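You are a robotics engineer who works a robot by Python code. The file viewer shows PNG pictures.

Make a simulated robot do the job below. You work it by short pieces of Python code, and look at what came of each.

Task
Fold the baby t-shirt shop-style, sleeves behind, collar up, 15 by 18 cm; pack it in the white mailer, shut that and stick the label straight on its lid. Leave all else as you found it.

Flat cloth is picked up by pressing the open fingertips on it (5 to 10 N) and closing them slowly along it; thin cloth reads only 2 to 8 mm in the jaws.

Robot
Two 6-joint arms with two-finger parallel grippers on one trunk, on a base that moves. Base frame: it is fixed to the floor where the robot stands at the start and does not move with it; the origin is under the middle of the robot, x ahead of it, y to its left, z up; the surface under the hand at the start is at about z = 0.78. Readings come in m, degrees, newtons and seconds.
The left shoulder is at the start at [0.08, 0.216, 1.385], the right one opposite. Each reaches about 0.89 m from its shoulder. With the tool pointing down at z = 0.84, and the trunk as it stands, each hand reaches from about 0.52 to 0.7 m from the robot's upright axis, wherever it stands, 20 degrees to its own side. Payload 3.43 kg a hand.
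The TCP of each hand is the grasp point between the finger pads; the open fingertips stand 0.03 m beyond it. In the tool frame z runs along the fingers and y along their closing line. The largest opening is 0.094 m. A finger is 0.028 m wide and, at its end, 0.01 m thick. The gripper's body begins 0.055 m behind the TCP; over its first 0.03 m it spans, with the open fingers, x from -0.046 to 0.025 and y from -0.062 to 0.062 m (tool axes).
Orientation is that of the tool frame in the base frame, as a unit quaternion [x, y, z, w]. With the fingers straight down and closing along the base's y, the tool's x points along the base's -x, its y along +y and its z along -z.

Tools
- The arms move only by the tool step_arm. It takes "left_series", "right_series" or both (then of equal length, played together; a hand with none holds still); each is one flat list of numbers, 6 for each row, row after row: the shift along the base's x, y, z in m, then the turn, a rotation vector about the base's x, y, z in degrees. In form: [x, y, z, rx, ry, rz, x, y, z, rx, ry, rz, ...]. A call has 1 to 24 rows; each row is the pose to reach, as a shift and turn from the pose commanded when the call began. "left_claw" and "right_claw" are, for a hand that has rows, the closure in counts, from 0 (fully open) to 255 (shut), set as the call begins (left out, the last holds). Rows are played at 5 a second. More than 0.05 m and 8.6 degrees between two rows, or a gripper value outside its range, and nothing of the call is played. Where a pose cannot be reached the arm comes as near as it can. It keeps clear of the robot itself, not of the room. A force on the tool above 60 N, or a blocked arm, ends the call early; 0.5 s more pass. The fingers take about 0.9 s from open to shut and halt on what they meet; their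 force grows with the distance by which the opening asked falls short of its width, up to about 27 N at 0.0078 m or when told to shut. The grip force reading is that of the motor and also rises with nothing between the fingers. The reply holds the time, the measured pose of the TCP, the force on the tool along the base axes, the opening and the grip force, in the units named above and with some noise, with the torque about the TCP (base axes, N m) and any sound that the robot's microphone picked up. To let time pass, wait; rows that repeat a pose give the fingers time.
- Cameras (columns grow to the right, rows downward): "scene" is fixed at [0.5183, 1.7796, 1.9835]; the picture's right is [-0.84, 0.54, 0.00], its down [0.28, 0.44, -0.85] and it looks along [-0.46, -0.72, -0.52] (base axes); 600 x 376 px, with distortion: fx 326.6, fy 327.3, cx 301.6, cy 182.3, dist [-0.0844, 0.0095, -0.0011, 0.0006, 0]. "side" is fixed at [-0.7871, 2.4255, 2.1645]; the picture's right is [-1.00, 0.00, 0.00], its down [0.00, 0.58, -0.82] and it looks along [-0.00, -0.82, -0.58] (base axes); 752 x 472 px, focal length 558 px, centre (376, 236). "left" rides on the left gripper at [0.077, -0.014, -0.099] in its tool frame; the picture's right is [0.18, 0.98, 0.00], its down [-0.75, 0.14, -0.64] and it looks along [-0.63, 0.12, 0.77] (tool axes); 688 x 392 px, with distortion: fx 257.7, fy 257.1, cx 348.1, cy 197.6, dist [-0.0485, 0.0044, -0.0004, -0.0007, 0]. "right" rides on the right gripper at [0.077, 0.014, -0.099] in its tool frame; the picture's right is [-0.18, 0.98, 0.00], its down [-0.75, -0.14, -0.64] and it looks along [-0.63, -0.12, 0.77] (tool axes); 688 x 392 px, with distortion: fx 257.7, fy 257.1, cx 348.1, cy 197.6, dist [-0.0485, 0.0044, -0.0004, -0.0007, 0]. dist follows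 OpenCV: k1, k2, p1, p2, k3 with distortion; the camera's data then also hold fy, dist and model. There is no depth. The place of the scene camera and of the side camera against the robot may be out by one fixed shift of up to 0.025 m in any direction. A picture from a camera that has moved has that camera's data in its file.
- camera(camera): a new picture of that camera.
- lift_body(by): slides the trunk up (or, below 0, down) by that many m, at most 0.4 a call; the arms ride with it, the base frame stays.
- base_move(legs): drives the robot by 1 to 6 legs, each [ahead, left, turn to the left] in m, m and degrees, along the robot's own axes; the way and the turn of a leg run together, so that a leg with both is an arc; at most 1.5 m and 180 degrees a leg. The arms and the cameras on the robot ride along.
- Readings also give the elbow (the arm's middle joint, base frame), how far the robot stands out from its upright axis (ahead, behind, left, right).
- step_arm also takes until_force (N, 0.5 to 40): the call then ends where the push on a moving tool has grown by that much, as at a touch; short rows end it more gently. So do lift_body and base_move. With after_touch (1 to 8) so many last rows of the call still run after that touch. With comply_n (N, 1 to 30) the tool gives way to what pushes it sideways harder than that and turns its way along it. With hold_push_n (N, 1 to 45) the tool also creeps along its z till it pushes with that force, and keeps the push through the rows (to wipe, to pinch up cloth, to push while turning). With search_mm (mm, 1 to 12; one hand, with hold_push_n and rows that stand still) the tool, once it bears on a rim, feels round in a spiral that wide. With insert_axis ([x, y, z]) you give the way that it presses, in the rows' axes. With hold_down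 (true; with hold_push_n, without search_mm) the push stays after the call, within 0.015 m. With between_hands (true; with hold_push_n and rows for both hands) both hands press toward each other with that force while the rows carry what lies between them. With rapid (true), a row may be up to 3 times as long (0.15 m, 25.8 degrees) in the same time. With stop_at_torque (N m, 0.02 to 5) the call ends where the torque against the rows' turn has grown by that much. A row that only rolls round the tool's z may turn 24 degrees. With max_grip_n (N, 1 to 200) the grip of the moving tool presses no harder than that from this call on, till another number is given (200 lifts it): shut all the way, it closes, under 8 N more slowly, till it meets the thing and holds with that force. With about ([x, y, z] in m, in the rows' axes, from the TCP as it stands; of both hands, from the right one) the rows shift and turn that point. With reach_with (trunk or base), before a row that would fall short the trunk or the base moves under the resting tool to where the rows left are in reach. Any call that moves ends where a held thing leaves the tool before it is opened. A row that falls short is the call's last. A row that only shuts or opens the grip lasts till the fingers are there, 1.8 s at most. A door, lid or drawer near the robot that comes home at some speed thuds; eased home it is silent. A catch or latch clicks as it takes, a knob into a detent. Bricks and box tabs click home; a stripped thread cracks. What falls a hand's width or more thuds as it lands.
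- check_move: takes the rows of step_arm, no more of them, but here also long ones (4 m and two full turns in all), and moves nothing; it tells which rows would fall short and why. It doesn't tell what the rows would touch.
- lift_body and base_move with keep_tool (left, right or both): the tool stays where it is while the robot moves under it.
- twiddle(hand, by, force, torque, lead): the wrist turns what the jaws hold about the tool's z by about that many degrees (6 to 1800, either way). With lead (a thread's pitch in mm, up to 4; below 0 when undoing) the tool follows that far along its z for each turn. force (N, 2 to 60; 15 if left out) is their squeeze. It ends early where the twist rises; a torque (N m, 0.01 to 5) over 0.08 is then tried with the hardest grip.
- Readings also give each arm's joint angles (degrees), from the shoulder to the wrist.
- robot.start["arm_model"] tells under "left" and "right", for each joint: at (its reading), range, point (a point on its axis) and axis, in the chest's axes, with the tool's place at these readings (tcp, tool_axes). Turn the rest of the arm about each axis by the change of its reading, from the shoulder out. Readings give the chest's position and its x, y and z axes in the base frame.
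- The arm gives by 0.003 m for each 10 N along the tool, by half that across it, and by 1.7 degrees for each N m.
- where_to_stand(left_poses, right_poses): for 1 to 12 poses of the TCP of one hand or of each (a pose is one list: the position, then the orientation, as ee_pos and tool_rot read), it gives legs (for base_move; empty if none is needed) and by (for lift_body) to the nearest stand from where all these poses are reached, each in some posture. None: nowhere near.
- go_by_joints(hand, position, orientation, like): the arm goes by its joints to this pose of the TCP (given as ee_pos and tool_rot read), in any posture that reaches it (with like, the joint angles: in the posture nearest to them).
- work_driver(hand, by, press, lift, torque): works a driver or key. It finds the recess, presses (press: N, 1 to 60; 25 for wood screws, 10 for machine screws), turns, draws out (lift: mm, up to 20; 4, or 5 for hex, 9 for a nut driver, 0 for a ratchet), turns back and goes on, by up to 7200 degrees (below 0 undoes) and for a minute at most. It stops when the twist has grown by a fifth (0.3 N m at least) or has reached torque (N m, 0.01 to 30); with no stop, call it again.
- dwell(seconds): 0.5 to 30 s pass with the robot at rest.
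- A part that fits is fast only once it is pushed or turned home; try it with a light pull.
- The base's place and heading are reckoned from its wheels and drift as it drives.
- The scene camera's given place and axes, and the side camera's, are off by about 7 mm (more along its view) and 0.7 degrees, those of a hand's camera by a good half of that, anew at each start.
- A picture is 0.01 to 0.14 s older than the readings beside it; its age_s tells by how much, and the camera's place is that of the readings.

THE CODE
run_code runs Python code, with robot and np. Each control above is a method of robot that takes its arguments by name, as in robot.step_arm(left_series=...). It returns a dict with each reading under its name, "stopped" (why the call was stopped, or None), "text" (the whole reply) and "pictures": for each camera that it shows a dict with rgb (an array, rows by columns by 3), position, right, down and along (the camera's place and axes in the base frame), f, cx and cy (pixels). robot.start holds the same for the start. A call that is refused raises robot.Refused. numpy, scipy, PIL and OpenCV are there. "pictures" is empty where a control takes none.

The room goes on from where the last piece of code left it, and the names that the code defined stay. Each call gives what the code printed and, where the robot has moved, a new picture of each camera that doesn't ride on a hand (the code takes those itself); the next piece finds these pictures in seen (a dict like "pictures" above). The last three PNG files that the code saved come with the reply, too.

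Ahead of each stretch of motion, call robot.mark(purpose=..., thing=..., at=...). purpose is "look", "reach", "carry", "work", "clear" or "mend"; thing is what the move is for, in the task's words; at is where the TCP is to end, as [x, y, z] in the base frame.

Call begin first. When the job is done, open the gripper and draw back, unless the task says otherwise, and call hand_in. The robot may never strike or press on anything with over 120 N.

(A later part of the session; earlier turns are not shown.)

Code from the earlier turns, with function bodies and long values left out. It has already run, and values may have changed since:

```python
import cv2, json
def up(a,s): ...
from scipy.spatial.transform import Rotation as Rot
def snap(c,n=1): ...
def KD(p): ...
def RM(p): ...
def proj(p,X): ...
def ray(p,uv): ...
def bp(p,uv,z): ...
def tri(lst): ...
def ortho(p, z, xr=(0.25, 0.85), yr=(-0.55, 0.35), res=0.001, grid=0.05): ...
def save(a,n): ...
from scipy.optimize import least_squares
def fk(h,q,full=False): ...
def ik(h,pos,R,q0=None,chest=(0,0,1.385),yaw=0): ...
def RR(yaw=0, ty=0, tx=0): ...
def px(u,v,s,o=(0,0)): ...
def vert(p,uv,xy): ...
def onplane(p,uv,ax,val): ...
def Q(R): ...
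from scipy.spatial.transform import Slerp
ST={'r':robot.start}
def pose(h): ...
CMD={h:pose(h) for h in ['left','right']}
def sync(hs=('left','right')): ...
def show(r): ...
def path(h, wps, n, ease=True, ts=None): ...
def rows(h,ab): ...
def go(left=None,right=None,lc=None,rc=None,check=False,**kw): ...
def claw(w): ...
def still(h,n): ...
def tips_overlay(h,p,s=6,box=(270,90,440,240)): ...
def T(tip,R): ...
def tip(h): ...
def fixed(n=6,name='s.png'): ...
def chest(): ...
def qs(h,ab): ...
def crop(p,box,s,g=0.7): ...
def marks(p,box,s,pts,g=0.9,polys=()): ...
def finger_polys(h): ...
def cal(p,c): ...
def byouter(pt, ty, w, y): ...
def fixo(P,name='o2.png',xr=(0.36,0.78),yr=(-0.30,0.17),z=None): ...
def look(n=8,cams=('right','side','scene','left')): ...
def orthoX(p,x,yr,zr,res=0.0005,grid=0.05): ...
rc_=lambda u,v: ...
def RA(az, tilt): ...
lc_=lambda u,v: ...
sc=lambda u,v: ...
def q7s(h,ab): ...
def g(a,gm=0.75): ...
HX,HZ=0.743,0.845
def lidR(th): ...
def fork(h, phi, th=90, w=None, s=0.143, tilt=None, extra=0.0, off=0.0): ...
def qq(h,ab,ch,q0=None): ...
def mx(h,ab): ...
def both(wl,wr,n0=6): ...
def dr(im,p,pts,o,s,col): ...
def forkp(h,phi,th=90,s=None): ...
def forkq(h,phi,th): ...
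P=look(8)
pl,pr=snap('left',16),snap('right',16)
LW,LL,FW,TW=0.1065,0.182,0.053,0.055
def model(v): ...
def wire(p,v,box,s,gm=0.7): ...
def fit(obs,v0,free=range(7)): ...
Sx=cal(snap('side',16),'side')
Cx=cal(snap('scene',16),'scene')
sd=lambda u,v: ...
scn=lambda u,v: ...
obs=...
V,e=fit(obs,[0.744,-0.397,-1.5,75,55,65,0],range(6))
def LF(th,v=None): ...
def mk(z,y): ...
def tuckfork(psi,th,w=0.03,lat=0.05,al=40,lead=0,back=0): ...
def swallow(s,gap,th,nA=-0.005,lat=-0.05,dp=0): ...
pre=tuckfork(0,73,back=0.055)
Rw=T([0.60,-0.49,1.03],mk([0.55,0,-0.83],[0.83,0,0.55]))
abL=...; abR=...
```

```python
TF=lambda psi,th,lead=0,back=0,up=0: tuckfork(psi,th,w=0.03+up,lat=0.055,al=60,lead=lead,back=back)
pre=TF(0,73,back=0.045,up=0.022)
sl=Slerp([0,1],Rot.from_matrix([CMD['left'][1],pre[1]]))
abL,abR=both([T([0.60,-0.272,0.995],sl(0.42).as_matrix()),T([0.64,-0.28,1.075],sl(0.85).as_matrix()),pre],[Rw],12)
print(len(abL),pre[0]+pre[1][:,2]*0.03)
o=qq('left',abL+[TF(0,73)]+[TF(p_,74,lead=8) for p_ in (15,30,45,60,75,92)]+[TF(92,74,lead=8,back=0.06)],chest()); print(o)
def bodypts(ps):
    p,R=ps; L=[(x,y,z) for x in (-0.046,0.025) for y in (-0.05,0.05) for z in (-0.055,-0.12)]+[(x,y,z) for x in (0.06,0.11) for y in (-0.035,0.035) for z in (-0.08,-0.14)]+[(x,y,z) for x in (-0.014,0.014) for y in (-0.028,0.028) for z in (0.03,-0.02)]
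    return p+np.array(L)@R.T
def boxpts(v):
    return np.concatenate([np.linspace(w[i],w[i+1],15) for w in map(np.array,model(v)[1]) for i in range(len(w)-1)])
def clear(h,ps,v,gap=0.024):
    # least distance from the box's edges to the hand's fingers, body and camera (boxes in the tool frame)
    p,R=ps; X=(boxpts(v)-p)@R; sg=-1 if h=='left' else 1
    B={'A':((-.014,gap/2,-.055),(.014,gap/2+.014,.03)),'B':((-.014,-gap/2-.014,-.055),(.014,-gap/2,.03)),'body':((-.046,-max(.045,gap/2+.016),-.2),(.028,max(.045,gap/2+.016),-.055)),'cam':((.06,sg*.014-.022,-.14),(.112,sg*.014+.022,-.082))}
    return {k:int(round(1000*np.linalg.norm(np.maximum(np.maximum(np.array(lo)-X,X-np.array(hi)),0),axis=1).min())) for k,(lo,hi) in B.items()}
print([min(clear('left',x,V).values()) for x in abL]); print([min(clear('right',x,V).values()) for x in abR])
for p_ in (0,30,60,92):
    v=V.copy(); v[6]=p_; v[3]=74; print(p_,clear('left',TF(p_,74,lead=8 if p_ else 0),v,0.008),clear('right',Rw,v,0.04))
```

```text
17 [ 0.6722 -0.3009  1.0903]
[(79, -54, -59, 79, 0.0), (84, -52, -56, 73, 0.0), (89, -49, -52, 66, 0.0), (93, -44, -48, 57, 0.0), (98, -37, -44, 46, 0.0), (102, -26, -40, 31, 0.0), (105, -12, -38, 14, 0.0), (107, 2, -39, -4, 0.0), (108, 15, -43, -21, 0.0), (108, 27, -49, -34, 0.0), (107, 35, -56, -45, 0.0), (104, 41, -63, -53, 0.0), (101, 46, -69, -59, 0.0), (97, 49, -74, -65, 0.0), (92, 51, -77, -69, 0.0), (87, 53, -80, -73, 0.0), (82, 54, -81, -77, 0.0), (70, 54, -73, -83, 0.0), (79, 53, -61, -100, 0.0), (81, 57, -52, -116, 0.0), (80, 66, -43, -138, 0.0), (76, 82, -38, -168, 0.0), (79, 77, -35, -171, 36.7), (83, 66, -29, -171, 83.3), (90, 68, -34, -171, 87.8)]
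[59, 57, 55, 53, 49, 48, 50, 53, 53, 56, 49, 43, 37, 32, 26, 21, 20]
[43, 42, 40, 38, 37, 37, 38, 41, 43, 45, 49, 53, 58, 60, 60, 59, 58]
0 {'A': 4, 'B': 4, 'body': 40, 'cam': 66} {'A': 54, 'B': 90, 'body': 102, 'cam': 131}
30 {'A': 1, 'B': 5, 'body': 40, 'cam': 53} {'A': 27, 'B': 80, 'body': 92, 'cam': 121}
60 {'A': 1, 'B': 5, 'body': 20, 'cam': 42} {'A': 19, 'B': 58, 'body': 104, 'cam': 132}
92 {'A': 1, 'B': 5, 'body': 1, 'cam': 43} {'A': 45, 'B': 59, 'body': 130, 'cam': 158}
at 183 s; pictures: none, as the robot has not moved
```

```python
FL=np.diag([-1.,-1,1])
def TF(psi,th,lead=0,back=0,up=0):
    p,R=tuckfork(psi,th,w=0.031+up,lat=0.076,al=58,lead=lead,back=back); return p,R@FL
pre=TF(0,73,back=0.04,up=0.02)
sl=Slerp([0,1],Rot.from_matrix([CMD['left'][1],pre[1]]))
abL,abR=both([T([0.60,-0.268,0.995],sl(0.42).as_matrix()),T([0.64,-0.268,1.07],sl(0.85).as_matrix()),pre],[Rw],12)
print(len(abL),pre[0]+pre[1][:,2]*0.03)
o=qq('left',abL+[TF(0,73)]+[TF(p_,74,lead=8) for p_ in (15,30,45,60,75,92)]+[TF(92,74,lead=8,back=0.06)],chest()); print(o)
print([min(clear('left',x,V).values()) for x in abL]); print([min(clear('right',x,V).values()) for x in abR])
print([round(bodypts(x)[:,2].min(),3) for x in abL]); print([round(bodypts(x)[:,1].min(),3) for x in abL]); print([round(bodypts(x)[:,1].max(),3) for x in abR])
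for p_ in (0,30,60,80,92):
    v=V.copy(); v[6]=p_; v[3]=74; print(p_,clear('left',TF(p_,74,lead=8 if p_ else 0),v,0.008))
```

```text
18 [ 0.6732 -0.2849  1.0881]
[(79, -51, -62, 81, 0.0), (83, -46, -64, 79, 0.0), (88, -40, -67, 78, 0.0), (92, -33, -69, 76, 0.0), (96, -27, -73, 76, 0.0), (100, -19, -76, 76, 0.0), (102, -12, -80, 77, 0.0), (105, -5, -83, 79, 0.0), (106, 2, -86, 81, 0.0), (106, 10, -88, 84, 0.0), (105, 17, -90, 88, 0.0), (103, 24, -91, 91, 0.0), (100, 31, -90, 94, 0.0), (97, 37, -90, 97, 0.0), (94, 42, -88, 99, 0.0), (90, 46, -87, 101, 0.0), (87, 49, -85, 102, 0.0), (84, 52, -83, 103, 0.0), (73, 52, -76, 98, 0.0), (82, 51, -64, 80, 0.0), (85, 54, -54, 65, 0.0), (84, 63, -44, 43, 0.0), (79, 81, -38, 13, 0.0), (70, 103, -39, -21, 0.0), (55, 123, -49, -56, 0.0), (63, 119, -53, -52, 0.0)]
[59, 59, 58, 56, 52, 50, 51, 55, 59, 62, 54, 47, 41, 38, 36, 33, 29, 28]
[43, 42, 40, 39, 38, 37, 37, 40, 42, 44, 46, 50, 54, 59, 60, 59, 59, 58]
[np.float64(0.884), np.float64(0.899), np.float64(0.918), np.float64(0.93), np.float64(0.941), np.float64(0.952), np.float64(0.965), np.float64(0.978), np.float64(0.993), np.float64(1.005), np.float64(1.017), np.float64(1.028), np.float64(1.038), np.float64(1.046), np.float64(1.054), np.float64(1.06), np.float64(1.065), np.float64(1.069)]
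[np.float64(-0.365), np.float64(-0.363), np.float64(-0.361), np.float64(-0.359), np.float64(-0.356), np.float64(-0.352), np.float64(-0.346), np.float64(-0.339), np.float64(-0.331), np.float64(-0.32), np.float64(-0.308), np.float64(-0.296), np.float64(-0.283), np.float64(-0.282), np.float64(-0.282), np.float64(-0.286), np.float64(-0.29), np.float64(-0.293)]
[np.float64(-0.449), np.float64(-0.448), np.float64(-0.446), np.float64(-0.438), np.float64(-0.43), np.float64(-0.421), np.float64(-0.412), np.float64(-0.404), np.float64(-0.397), np.float64(-0.391), np.float64(-0.386), np.float64(-0.382), np.float64(-0.38), np.float64(-0.379), np.float64(-0.378), np.float64(-0.378), np.float64(-0.379), np.float64(-0.38)]
0 {'A': 4, 'B': 4, 'body': 59, 'cam': 102}
30 {'A': 4, 'B': 1, 'body': 46, 'cam': 102}
60 {'A': 4, 'B': 1, 'body': 32, 'cam': 102}
80 {'A': 4, 'B': 1, 'body': 25, 'cam': 102}
92 {'A': 4, 'B': 1, 'body': 21, 'cam': 93}
at 183 s; pictures: none, as the robot has not moved
```

```python
robot.mark(purpose='reach',thing='top flap of the mailer lid',at=list(TF(0,73)[0].round(3)))
r=go(left=abL,right=abR,lc=claw(0.024),rc=claw(0.042))
P=look(8)
def tipsw(im,p,h,box,s):
    pos,R=pose(h); w=ST['r'][h+'_grip_width']/2
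    for sg in (-1,1):
        dr(im,p,[pos+R@np.array(v) for v in [(0.014,sg*w,-0.02),(0.014,sg*w,0.03),(0.014,sg*(w+0.01),0.03),(0.014,sg*(w+0.01),0.01)]],box[:2],s,(0,255,0))
        dr(im,p,[pos+R@np.array(v) for v in [(0.014,sg*w,0.03),(-0.014,sg*w,0.03),(-0.014,sg*w,-0.02)]],box[:2],s,(0,255,0))
    return im
def ov(P,v,name='l.png',s=1.6):
    b=(0,0,688,392); save(np.vstack([tipsw(wire(P[h],v,b,s,0.8),P[h],h,b,s) for h in ('left','right')]),name)
ov(P,V)
```

```text
t 187.4 stopped: None chest [0.0595, -0.1701, 1.4047]
  left [ 0.6689 -0.2589  1.1039] z-axis [ 0.138 -0.85  -0.508] y-axis [-0.955  0.02  -0.294] F [-1.4, 0.5, 1.8] w 0.0238 g 0.1 q [-14.7, 30.1, 0.0, 84.4, 52.5, -83.9, 103.2]
  right [ 0.5838 -0.49    1.0559] z-axis [ 0.554 -0.001 -0.833] y-axis [0.833 0.003 0.554] F [0.0, 0.7, -0.3] w 0.0418 g 0.0 q [17.7, 6.9, 0.0, 123.4, 9.8, -97.9, 76.3]
  > left joints allow a turn about the tool's z of: [270.0, -70.0]
  > right joints allow a turn about the tool's z of: [90.0, -240.0]
at 187 s; pictures: scene, side, l.png
```

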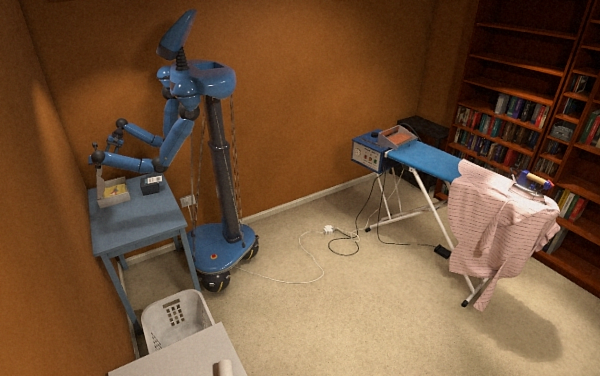

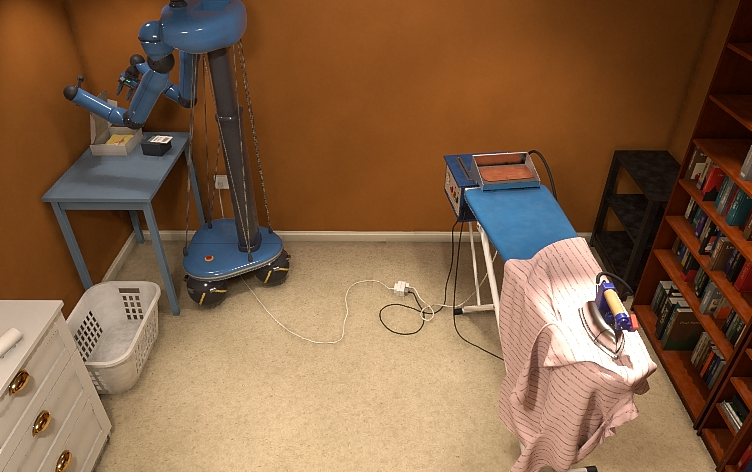

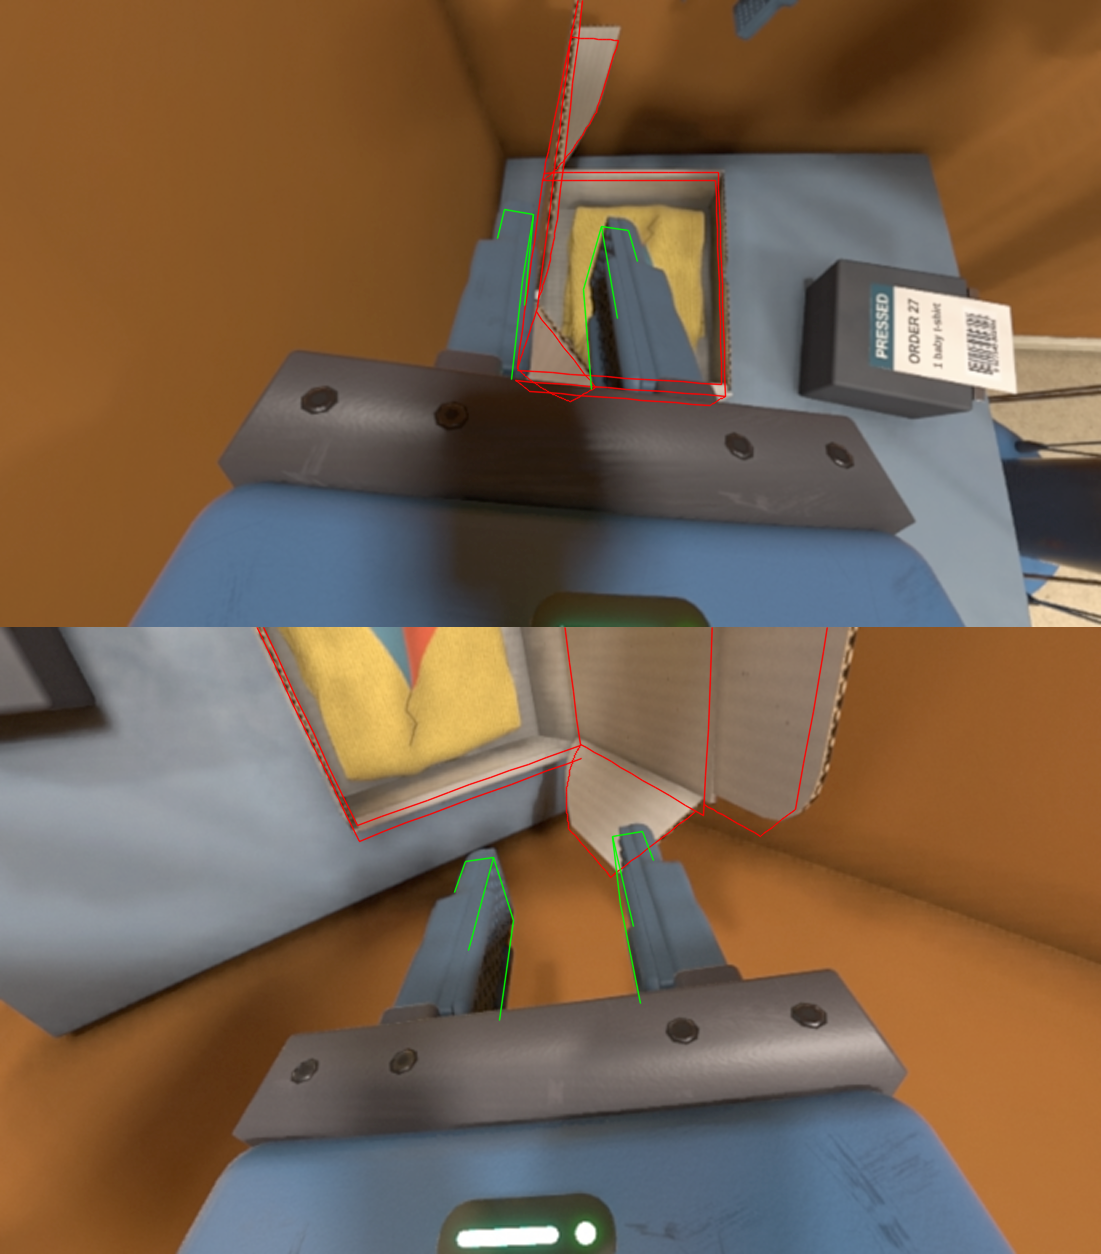

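```python
Plab=P
V[3]=74
r=go(left=path('left',[TF(0,74)],5))
robot.mark(purpose='work',thing='top flap of the mailer lid (fold in)',at=list(TF(92,74,lead=8)[0].round(3)))
ps=[0,0,2,6,11,17,24,32,40,48,56,64,72,80,87,92]
abL=[TF(p_,74,lead=min(8,0.5*p_)) for p_ in ps]; print(mx('left',abL))
r=go(left=abL,lc=claw(0.008))
P=look(8); C,S=fixed(); V[6]=92; ov(P,V)
```

```text
t 188.9 stopped: None chest [0.0598, -0.1702, 1.4047]
  left [ 0.6843 -0.293   1.065 ] z-axis [ 0.125 -0.85  -0.512] y-axis [-0.961  0.024 -0.274] F [-0.5, 1.1, 2.8] w 0.0238 g 0.2 q [-17.7, 33.1, 0.0, 72.4, 52.5, -76.9, 98.5]
  right [ 0.5838 -0.4902  1.0557] z-axis [ 0.554  0.002 -0.833] y-axis [0.833 0.002 0.554] F [0.3, 0.7, -0.2] w 0.0418 g 0.1 q [17.7, 6.9, 0.0, 123.4, 9.8, -97.8, 76.4]
  > left joints allow a turn about the tool's z of: [270.0, -70.0]
(np.float64(0.007), np.float64(8.5))
t 193.2 stopped: None chest [0.0596, -0.1702, 1.4047]
  left [ 0.6541 -0.2924  1.0035] z-axis [ 0.459 -0.857  0.234] y-axis [ 0.433 -0.014 -0.901] F [-1.8, 0.2, 4.1] w 0.0098 g 6.1 q [-21.2, 19.2, 0.0, 55.6, 123.2, -49.5, -56.0]
  right [ 0.5837 -0.4902  1.0557] z-axis [ 0.554  0.002 -0.833] y-axis [0.833 0.002 0.554] F [0.4, 0.7, -0.3] w 0.0418 g 0.1 q [17.7, 6.9, 0.0, 123.4, 9.8, -97.8, 76.4]
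  > left joints allow a turn about the tool's z of: [110.0, -230.0]
at 193 s; pictures: scene, side, s.png, l.png
```

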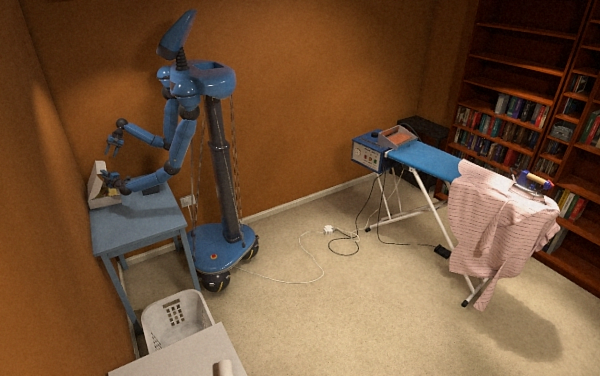

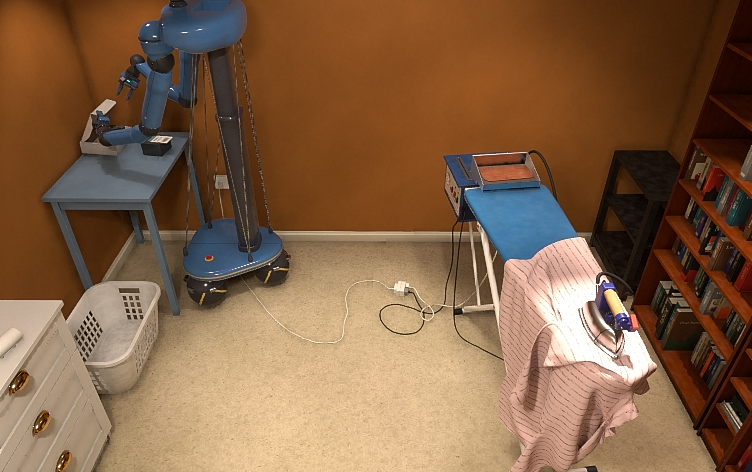

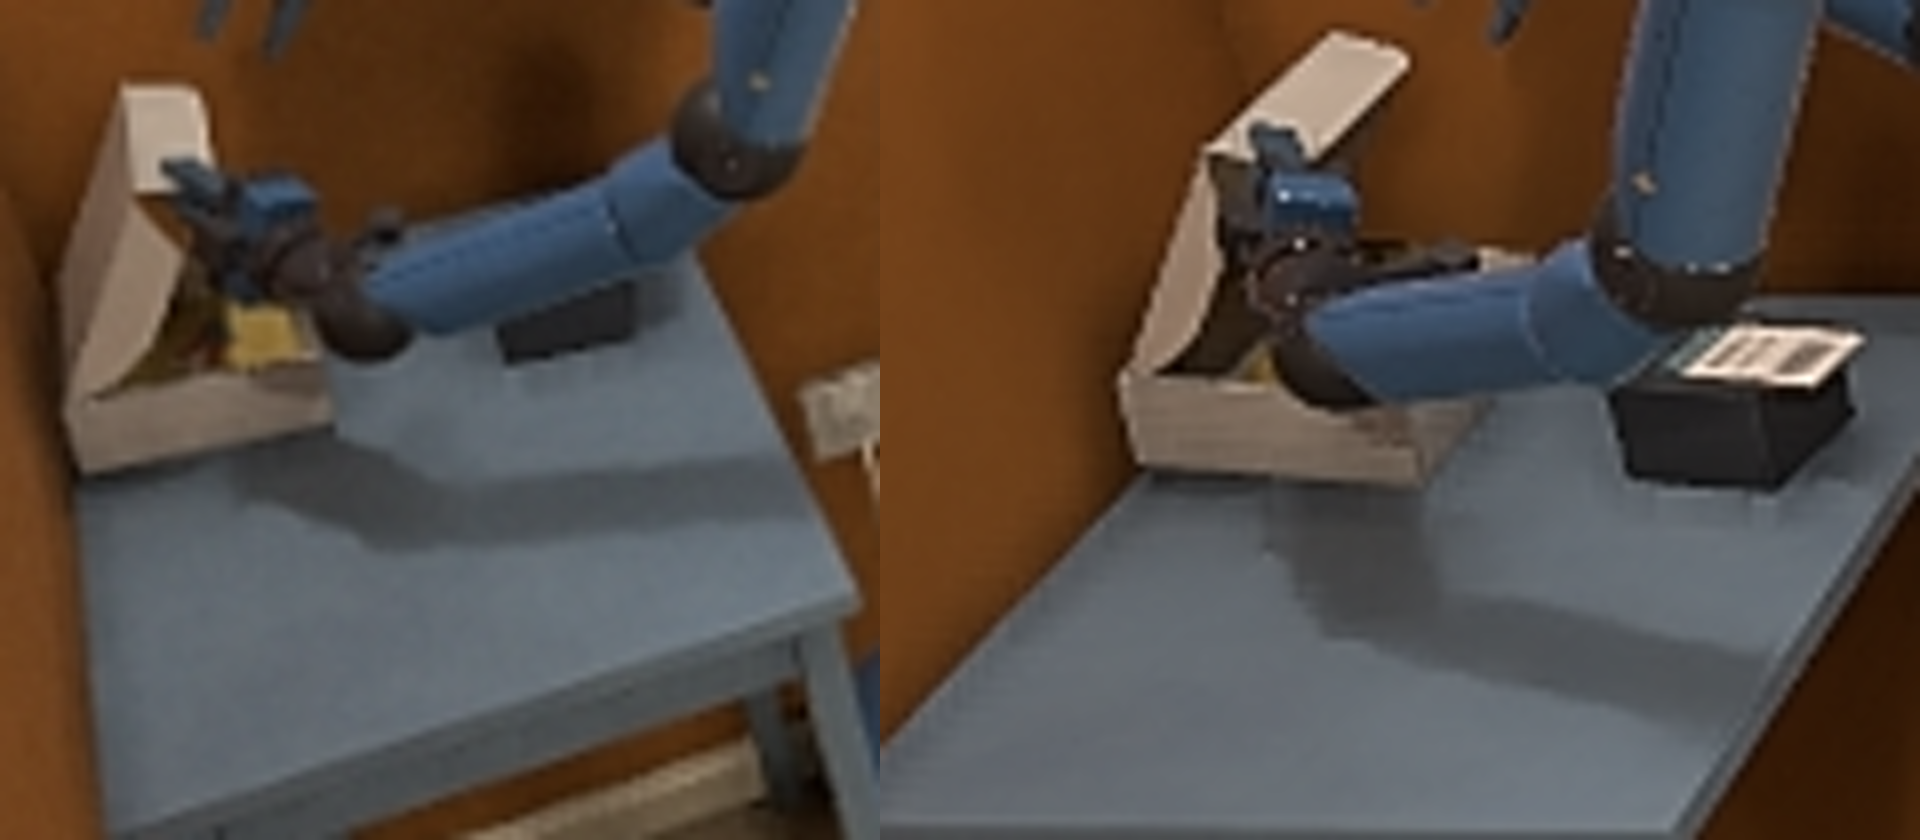

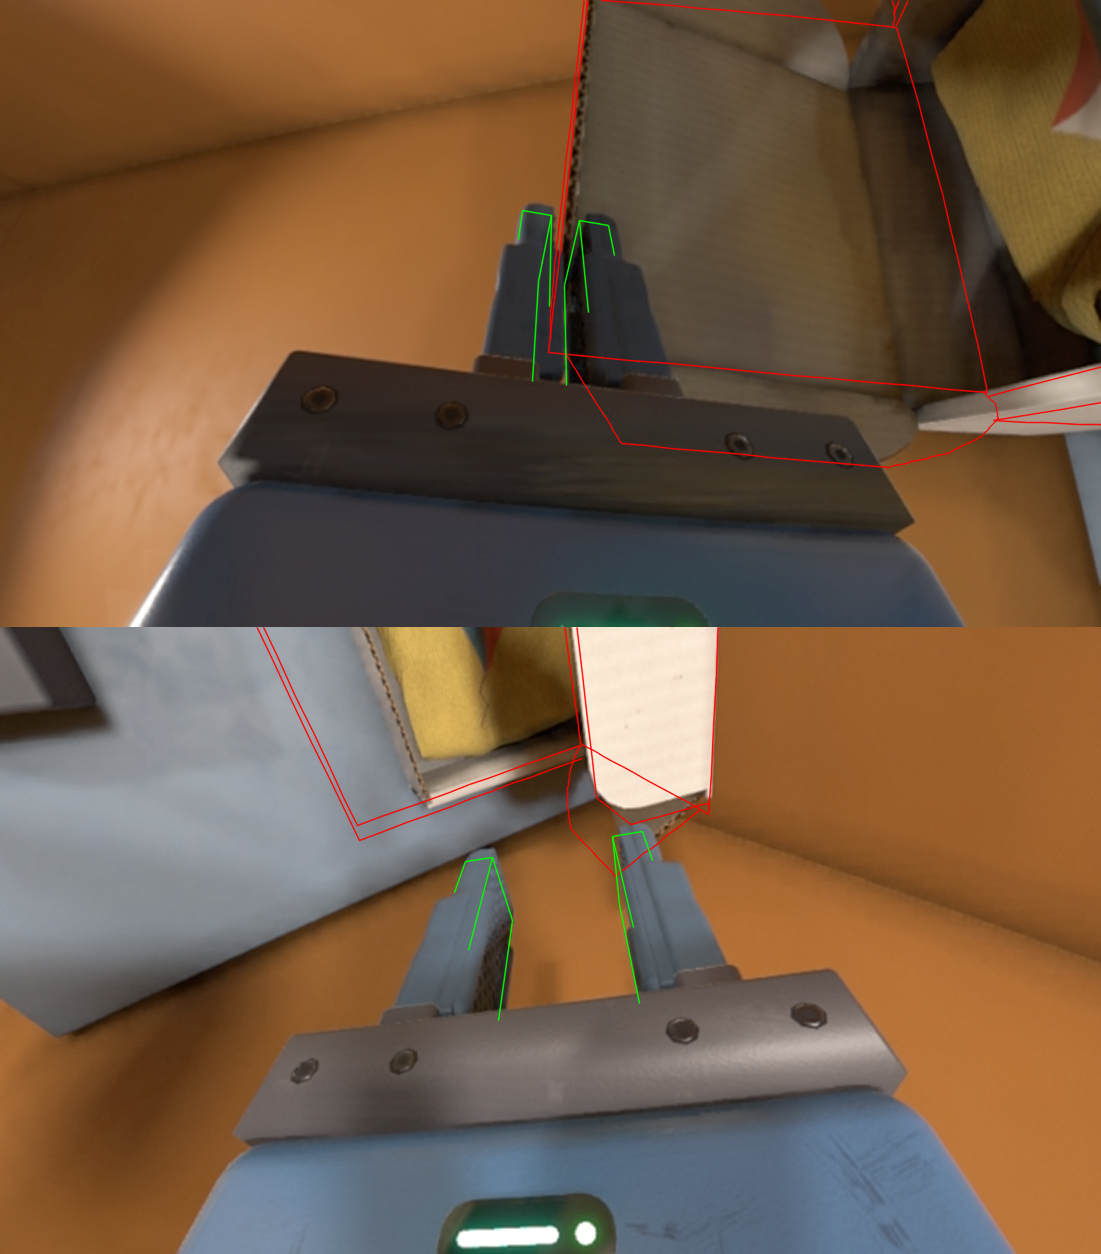

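```python
def model(v):
    hx,hy,yaw,th,fl,fr,ps=v[:7]; pit=v[7] if len(v)>7 else 0
    Rz=Rot.from_euler('z',yaw,degrees=True).as_matrix(); H0=np.array([hx,hy,HZ])
    Rb=Rz@Rot.from_euler('y',-pit,degrees=True).as_matrix(); piv=np.array([-0.189,0,0.781-HZ])
    H=H0+Rz@piv-Rb@piv; L=Rb@lidR(th)
    def lid(y,s,n=0): return H+L@np.array([-n,y,s])
    def fp(sg,w,s):
        f=np.radians(fl if sg>0 else fr); return lid(sg*(LW+w*np.cos(f)),s,w*np.sin(f))
    def tk(y,w): return lid(y,LL+w*np.cos(np.radians(ps)),w*np.sin(np.radians(ps)))
    def bx(x,y,z): return H+Rb@np.array([x,y,z-HZ])
    M=dict(hl=lid(LW,0),hr=lid(-LW,0),tl=lid(LW,LL),tr=lid(-LW,LL),lt=fp(1,FW,0.156),ll=fp(1,FW,0.078),rt=fp(-1,FW,0.156),rl=fp(-1,FW,0.078),
           flo=bx(-0.189,0.118,0.845),fro=bx(-0.189,-0.118,0.845),flb=bx(-0.189,0.118,0.781),blb=bx(0,0.118,0.781),blo=bx(0,0.118,0.845),bro=bx(0,-0.118,0.845),frb=bx(-0.189,-0.118,0.781),kl=tk(0.085,TW),kr=tk(-0.085,TW),H=H,L=L)
    cur=[(0,0.002),(0.009,0.005),(0.02,0.014),(0.033,0.032),(0.044,0.053),(FW,0.078),(FW,0.156),(0,0.175)]
    W=[[M['hl'],M['tl'],M['tr'],M['hr'],M['hl']],[fp(1,*c) for c in cur],[fp(-1,*c) for c in cur],
       [tk(0.101,0),tk(0.101,0.04),tk(0.085,TW),tk(-0.085,TW),tk(-0.101,0.04),tk(-0.101,0)],
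       [M['blo'],M['flo'],M['fro'],M['bro']],[M['blo'],M['blb'],M['flb'],M['flo']],[bx(0,0.108,0.845),bx(-0.186,0.108,0.845),bx(-0.186,-0.108,0.845),bx(0,-0.108,0.845)]]
    return M,W
def fit(obs,v0,free=range(8)):
    free=list(free); v0=np.array(v0,float); sc=np.array([.02,.02,4,20,20,20,20,5])
    def f(x):
        v=v0.copy(); v[free]+=x*sc[free]; M,_=model(v); o=[]
        for p,k,uv in obs:
            d=ray(p,[uv])[0]; e=M[k]-np.array(p['position']); o+=list((e-d*(e@d))*1000/(2.5 if np.linalg.norm(e)>1 else 1.5))
        return np.r_[o,0.3*x]
    s=least_squares(f,np.zeros(len(free)),loss='soft_l1'); v=v0.copy(); v[free]+=s.x*sc[free]
    return v,np.linalg.norm(s.fun[:3*len(obs)].reshape(-1,3),axis=1).round(1)
Sx=cal(snap('side',16),'side'); Cx=cal(snap('scene',16),'scene'); pl,pr=P['left'],P['right']
l16=lambda u,v:(u/1.6-0.2,v/1.6-0.2); r16=lambda u,v:(u/1.6-0.2,(v-627)/1.6-0.2)
obs=[(Sx,'blo',sd(1120,378)),(Sx,'blb',sd(1140,463)),(Sx,'flb',sd(1422,487)),(Sx,'tl',sd(1203,153)),(Sx,'tr',sd(1335,32)),(Sx,'kr',sd(1400,66)),
     (Cx,'blb',scn(82,474)),(Cx,'flb',scn(333,422)),(Cx,'tl',scn(132,192)),(Cx,'tr',scn(122,86)),(Cx,'lt',scn(183,250)),
     (pr,'fro',r16(428,807)),(pr,'tr',r16(708,795)),(pl,'hr',l16(847,88)),(pl,'blo',l16(918,428))]
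V2,e=fit(obs,[0.79,-0.3965,-1.3,65,50,50,85,3]); print(V2.round(4),e)
M,_=model(V2); print(M['H'].round(4),M['tl'].round(4),M['tr'].round(4))
ov(P,V2,'a.png')
save(np.hstack([wire(Sx,V2,(70,85,155,170),10),wire(Cx,V2,(75,140,160,225),10)]),'b.png')
```

```text
[ 0.7961 -0.3963 -1.7023 62.4272 65.6725 50.     78.0438  3.6662] [0.6 0.6 0.7 1.8 1.  0.8 0.2 1.1 2.1 1.8 0.3 4.6 4.  2.6 3.9]
[ 0.7916 -0.3961  0.857 ] [ 0.7004 -0.2869  1.0126] [ 0.6941 -0.4998  1.0126]
at 193 s; pictures: a.png, b.png
```

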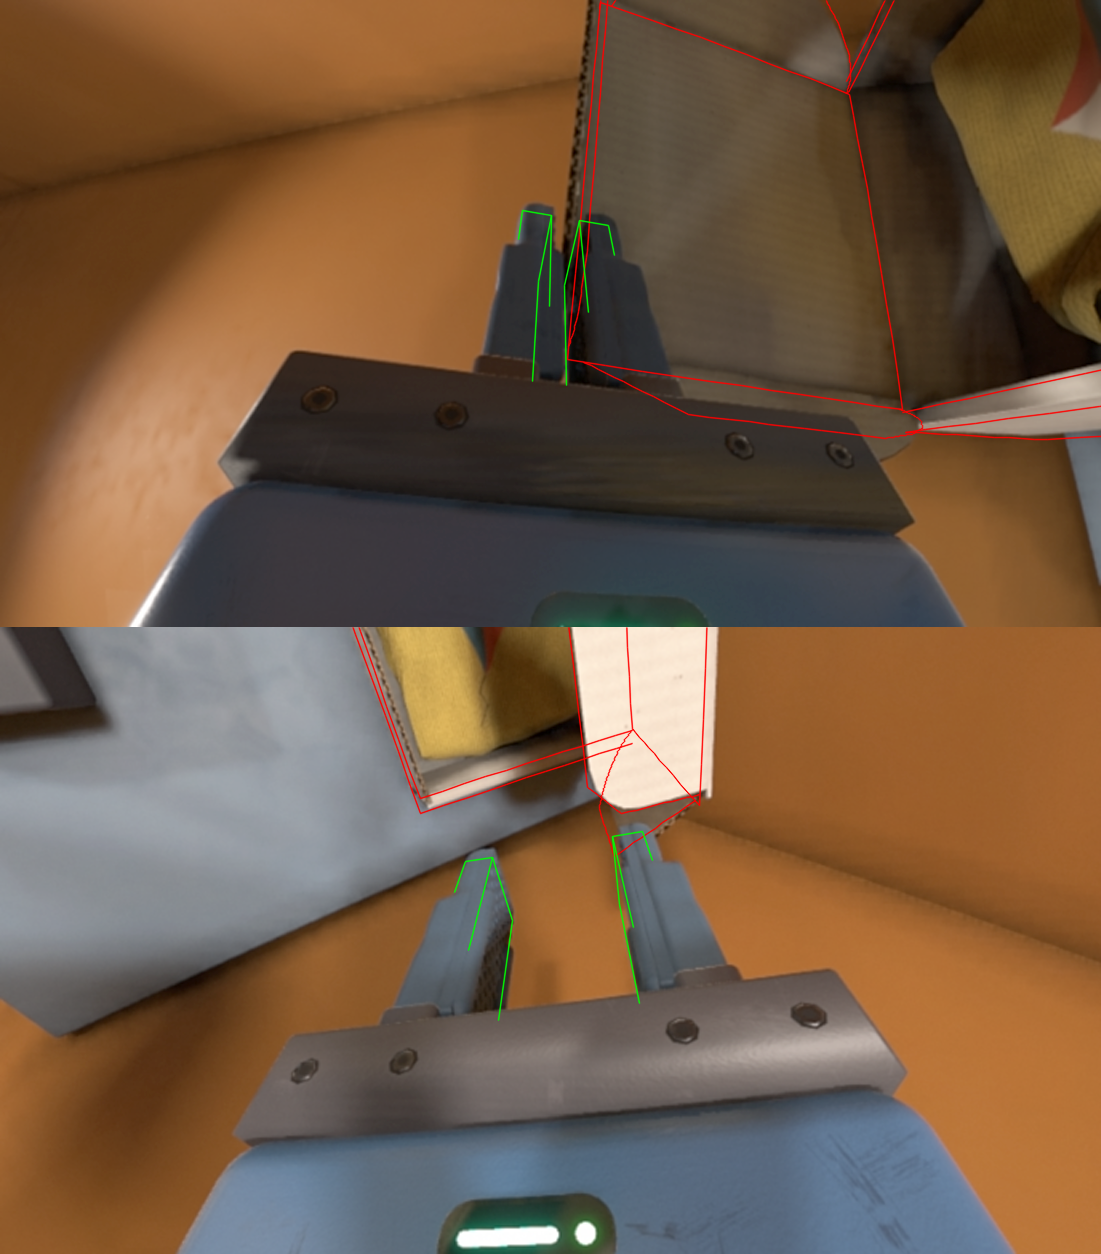

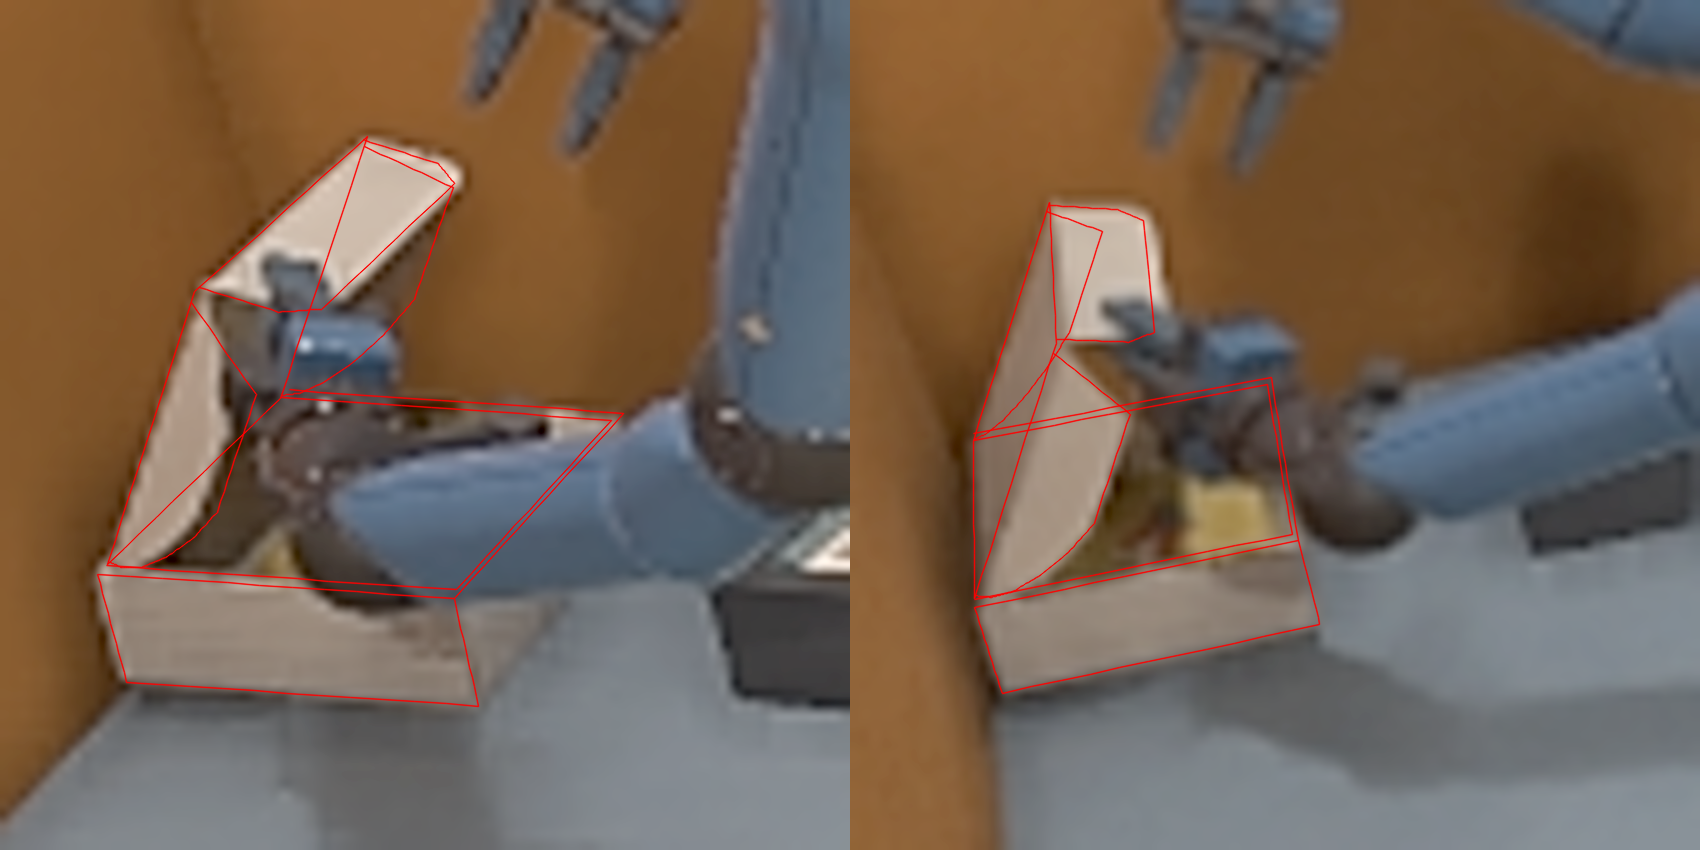

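```python
def frame(v,th=None):
    v=np.array(v,float); 
    if th is not None: v[3]=th
    M,_=model(v); L=M['L']; return M['H'],L[:,1],L[:,2],-L[:,0]
def sw(v,s,gap,th=None,nA=-0.005,lat=-0.045):
    H,e,d,n=frame(v,th); return T(H+d*s+n*(nA+gap/2)+e*lat,mk(-d,-n))
V2[4]=45; V2[3]=62.8
preR=sw(V2,0.212,0.042,nA=-0.007)
print(preR[0]+0.03*preR[1][:,2])
mid=T([0.635,-0.46,1.042],preR[1])
abR=path('right',[mid,preR],7); print(qq('right',abR,chest())); print([clear('right',x,V2,0.042) for x in abR[1::2]])
robot.mark(purpose='reach',thing='top crease of the mailer lid',at=list(sw(V2,0.197,0.042)[0].round(3)))
r=go(right=abR)
P=look(8); ov(P,V2)
```

```text
[ 0.6695 -0.4375  1.0317]
[(122, 8, -98, 77, 0.0), (121, 7, -99, 79, 0.0), (119, 5, -100, 81, 0.0), (117, 4, -100, 83, 0.0), (115, 3, -99, 84, 0.0), (112, 2, -98, 85, 0.0), (111, 2, -97, 85, 0.0)]
[{'A': 55, 'B': 56, 'body': 137, 'cam': 164}, {'A': 54, 'B': 43, 'body': 128, 'cam': 155}, {'A': 37, 'B': 26, 'body': 111, 'cam': 140}]
t 195.0 stopped: None chest [0.0598, -0.1701, 1.4047]
  left [ 0.6541 -0.2925  1.0035] z-axis [ 0.458 -0.858  0.231] y-axis [ 0.431 -0.013 -0.902] F [-1.9, 0.2, 4.2] w 0.0096 g 5.3 q [-21.2, 19.2, 0.0, 55.7, 123.0, -49.5, -55.7]
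  right [ 0.655  -0.4368  1.058 ] z-axis [ 0.512 -0.016 -0.859] y-axis [ 0.858 -0.026  0.513] F [-0.4, -0.7, -0.6] w 0.0418 g 0.1 q [6.8, 16.7, 0.0, 111.2, 2.5, -97.3, 86.1]
  > right joints allow a turn about the tool's z of: [80.0, -250.0]
at 195 s; pictures: scene, side, l.png
```

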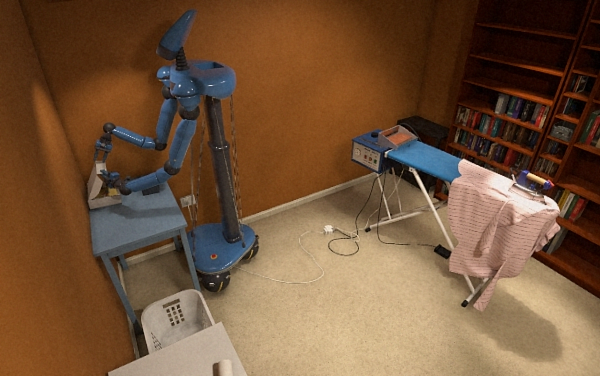

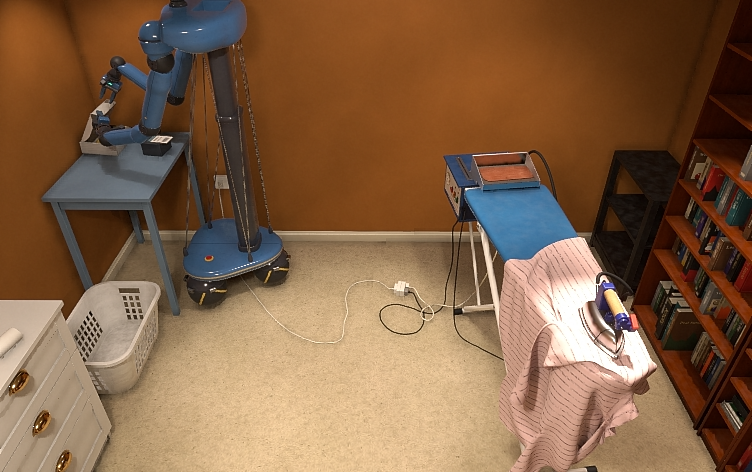

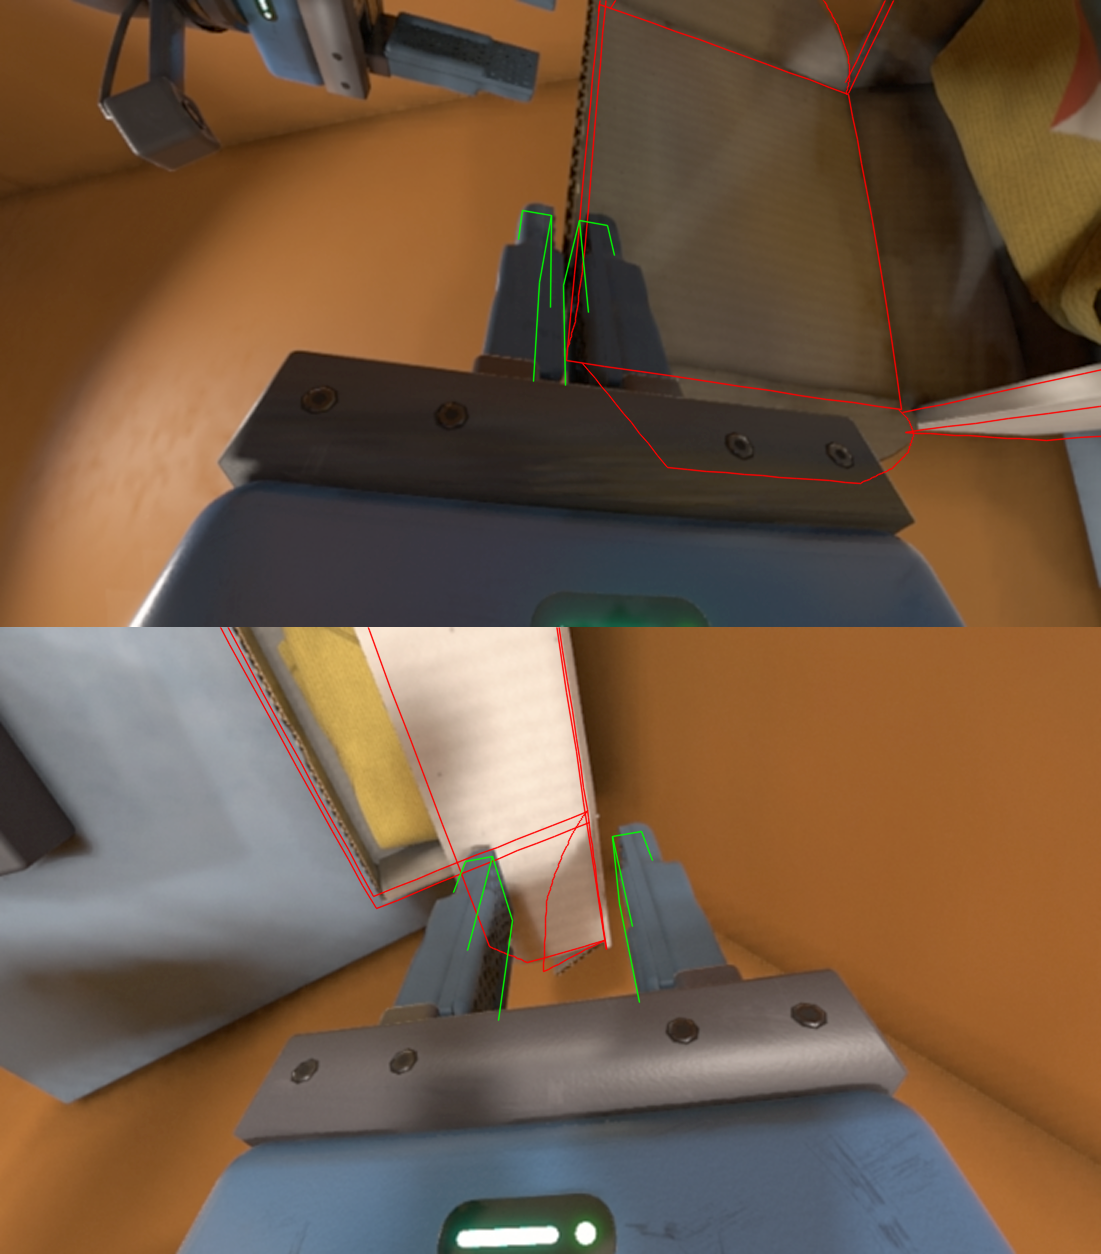

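```python
robot.mark(purpose='work',thing='top flap of the mailer lid (crease it)',at=list(sw(np.r_[V2[:7],0],0.135,0.042,th=73)[0].round(3)))
r=go(right=path('right',[sw(V2,0.196,0.042,nA=-0.006)],3))
V3=V2.copy(); V3[7]=0
abR=still('right',1)+path('right',[sw(V3,0.193,0.042,th=64,nA=-0.004),sw(V3,0.188,0.042,th=71,nA=-0.003)],11)
p0,R0_=CMD['left']; 
Rl=TF(92,74,lead=0)[1]
abL=still('left',1)+path('left',[(p0+np.array([0.003,0.004,-0.006]),Rl),(p0-Rl[:,2]*0.075+np.array([0,0,0.0]),Rl)],11,ts=[0.35,1])
print(qq('left',abL[::3],chest()),qq('right',abR[::3],chest()))
r=go(left=abL,right=abR,lc=claw(0.034))
V3[3]=71; V3[6]=85
P=look(8); C,S=fixed(); ov(P,V3)
```

```text
t 195.8 stopped: None chest [0.0596, -0.17, 1.4047]
  left [ 0.654  -0.2922  1.0028] z-axis [ 0.459 -0.859  0.229] y-axis [ 0.431 -0.011 -0.902] F [-0.4, 0.9, 3.3] w 0.0091 g 4.6 q [-21.2, 19.2, 0.0, 55.6, 123.1, -49.4, -55.9]
  right [ 0.6618 -0.4377  1.0452] z-axis [ 0.512 -0.016 -0.859] y-axis [ 0.858 -0.025  0.512] F [-1.5, 0.2, 3.4] w 0.0418 g 0.0 q [6.8, 16.6, 0.0, 108.7, 2.5, -94.6, 85.9]
  > right joints allow a turn about the tool's z of: [80.0, -250.0]
[(55, 123, -49, -56, 0.0), (57, 119, -46, -49, 0.0), (60, 116, -46, -43, 0.0), (68, 113, -48, -39, 0.0)] [(108, 2, -94, 85, 0.0), (104, 2, -95, 86, 0.0), (98, 1, -97, 86, 0.0), (93, 1, -100, 86, 0.0)]
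t 199.0 stopped: None chest [0.0588, -0.1698, 1.4047]
  left [ 0.6163 -0.2284  0.9918] z-axis [ 0.485 -0.859  0.163] y-axis [ 0.309 -0.006 -0.951] F [0.3, -0.6, 3.1] w 0.0342 g 0.2 q [-14.6, 7.7, 0.0, 72.1, 111.7, -49.9, -37.4]
  right [ 0.7063 -0.439   1.0476] z-axis [ 0.321 -0.007 -0.947] y-axis [ 0.947 -0.027  0.321] F [-2.7, -0.3, 2.0] w 0.0419 g 0.2 q [6.1, 29.9, 0.0, 91.2, 1.6, -102.4, 86.3]
  > left joints allow a turn about the tool's z of: [130.0, -210.0]
  > right joints allow a turn about the tool's z of: [80.0, -250.0]
at 199 s; pictures: scene, side, s.png, l.png
```

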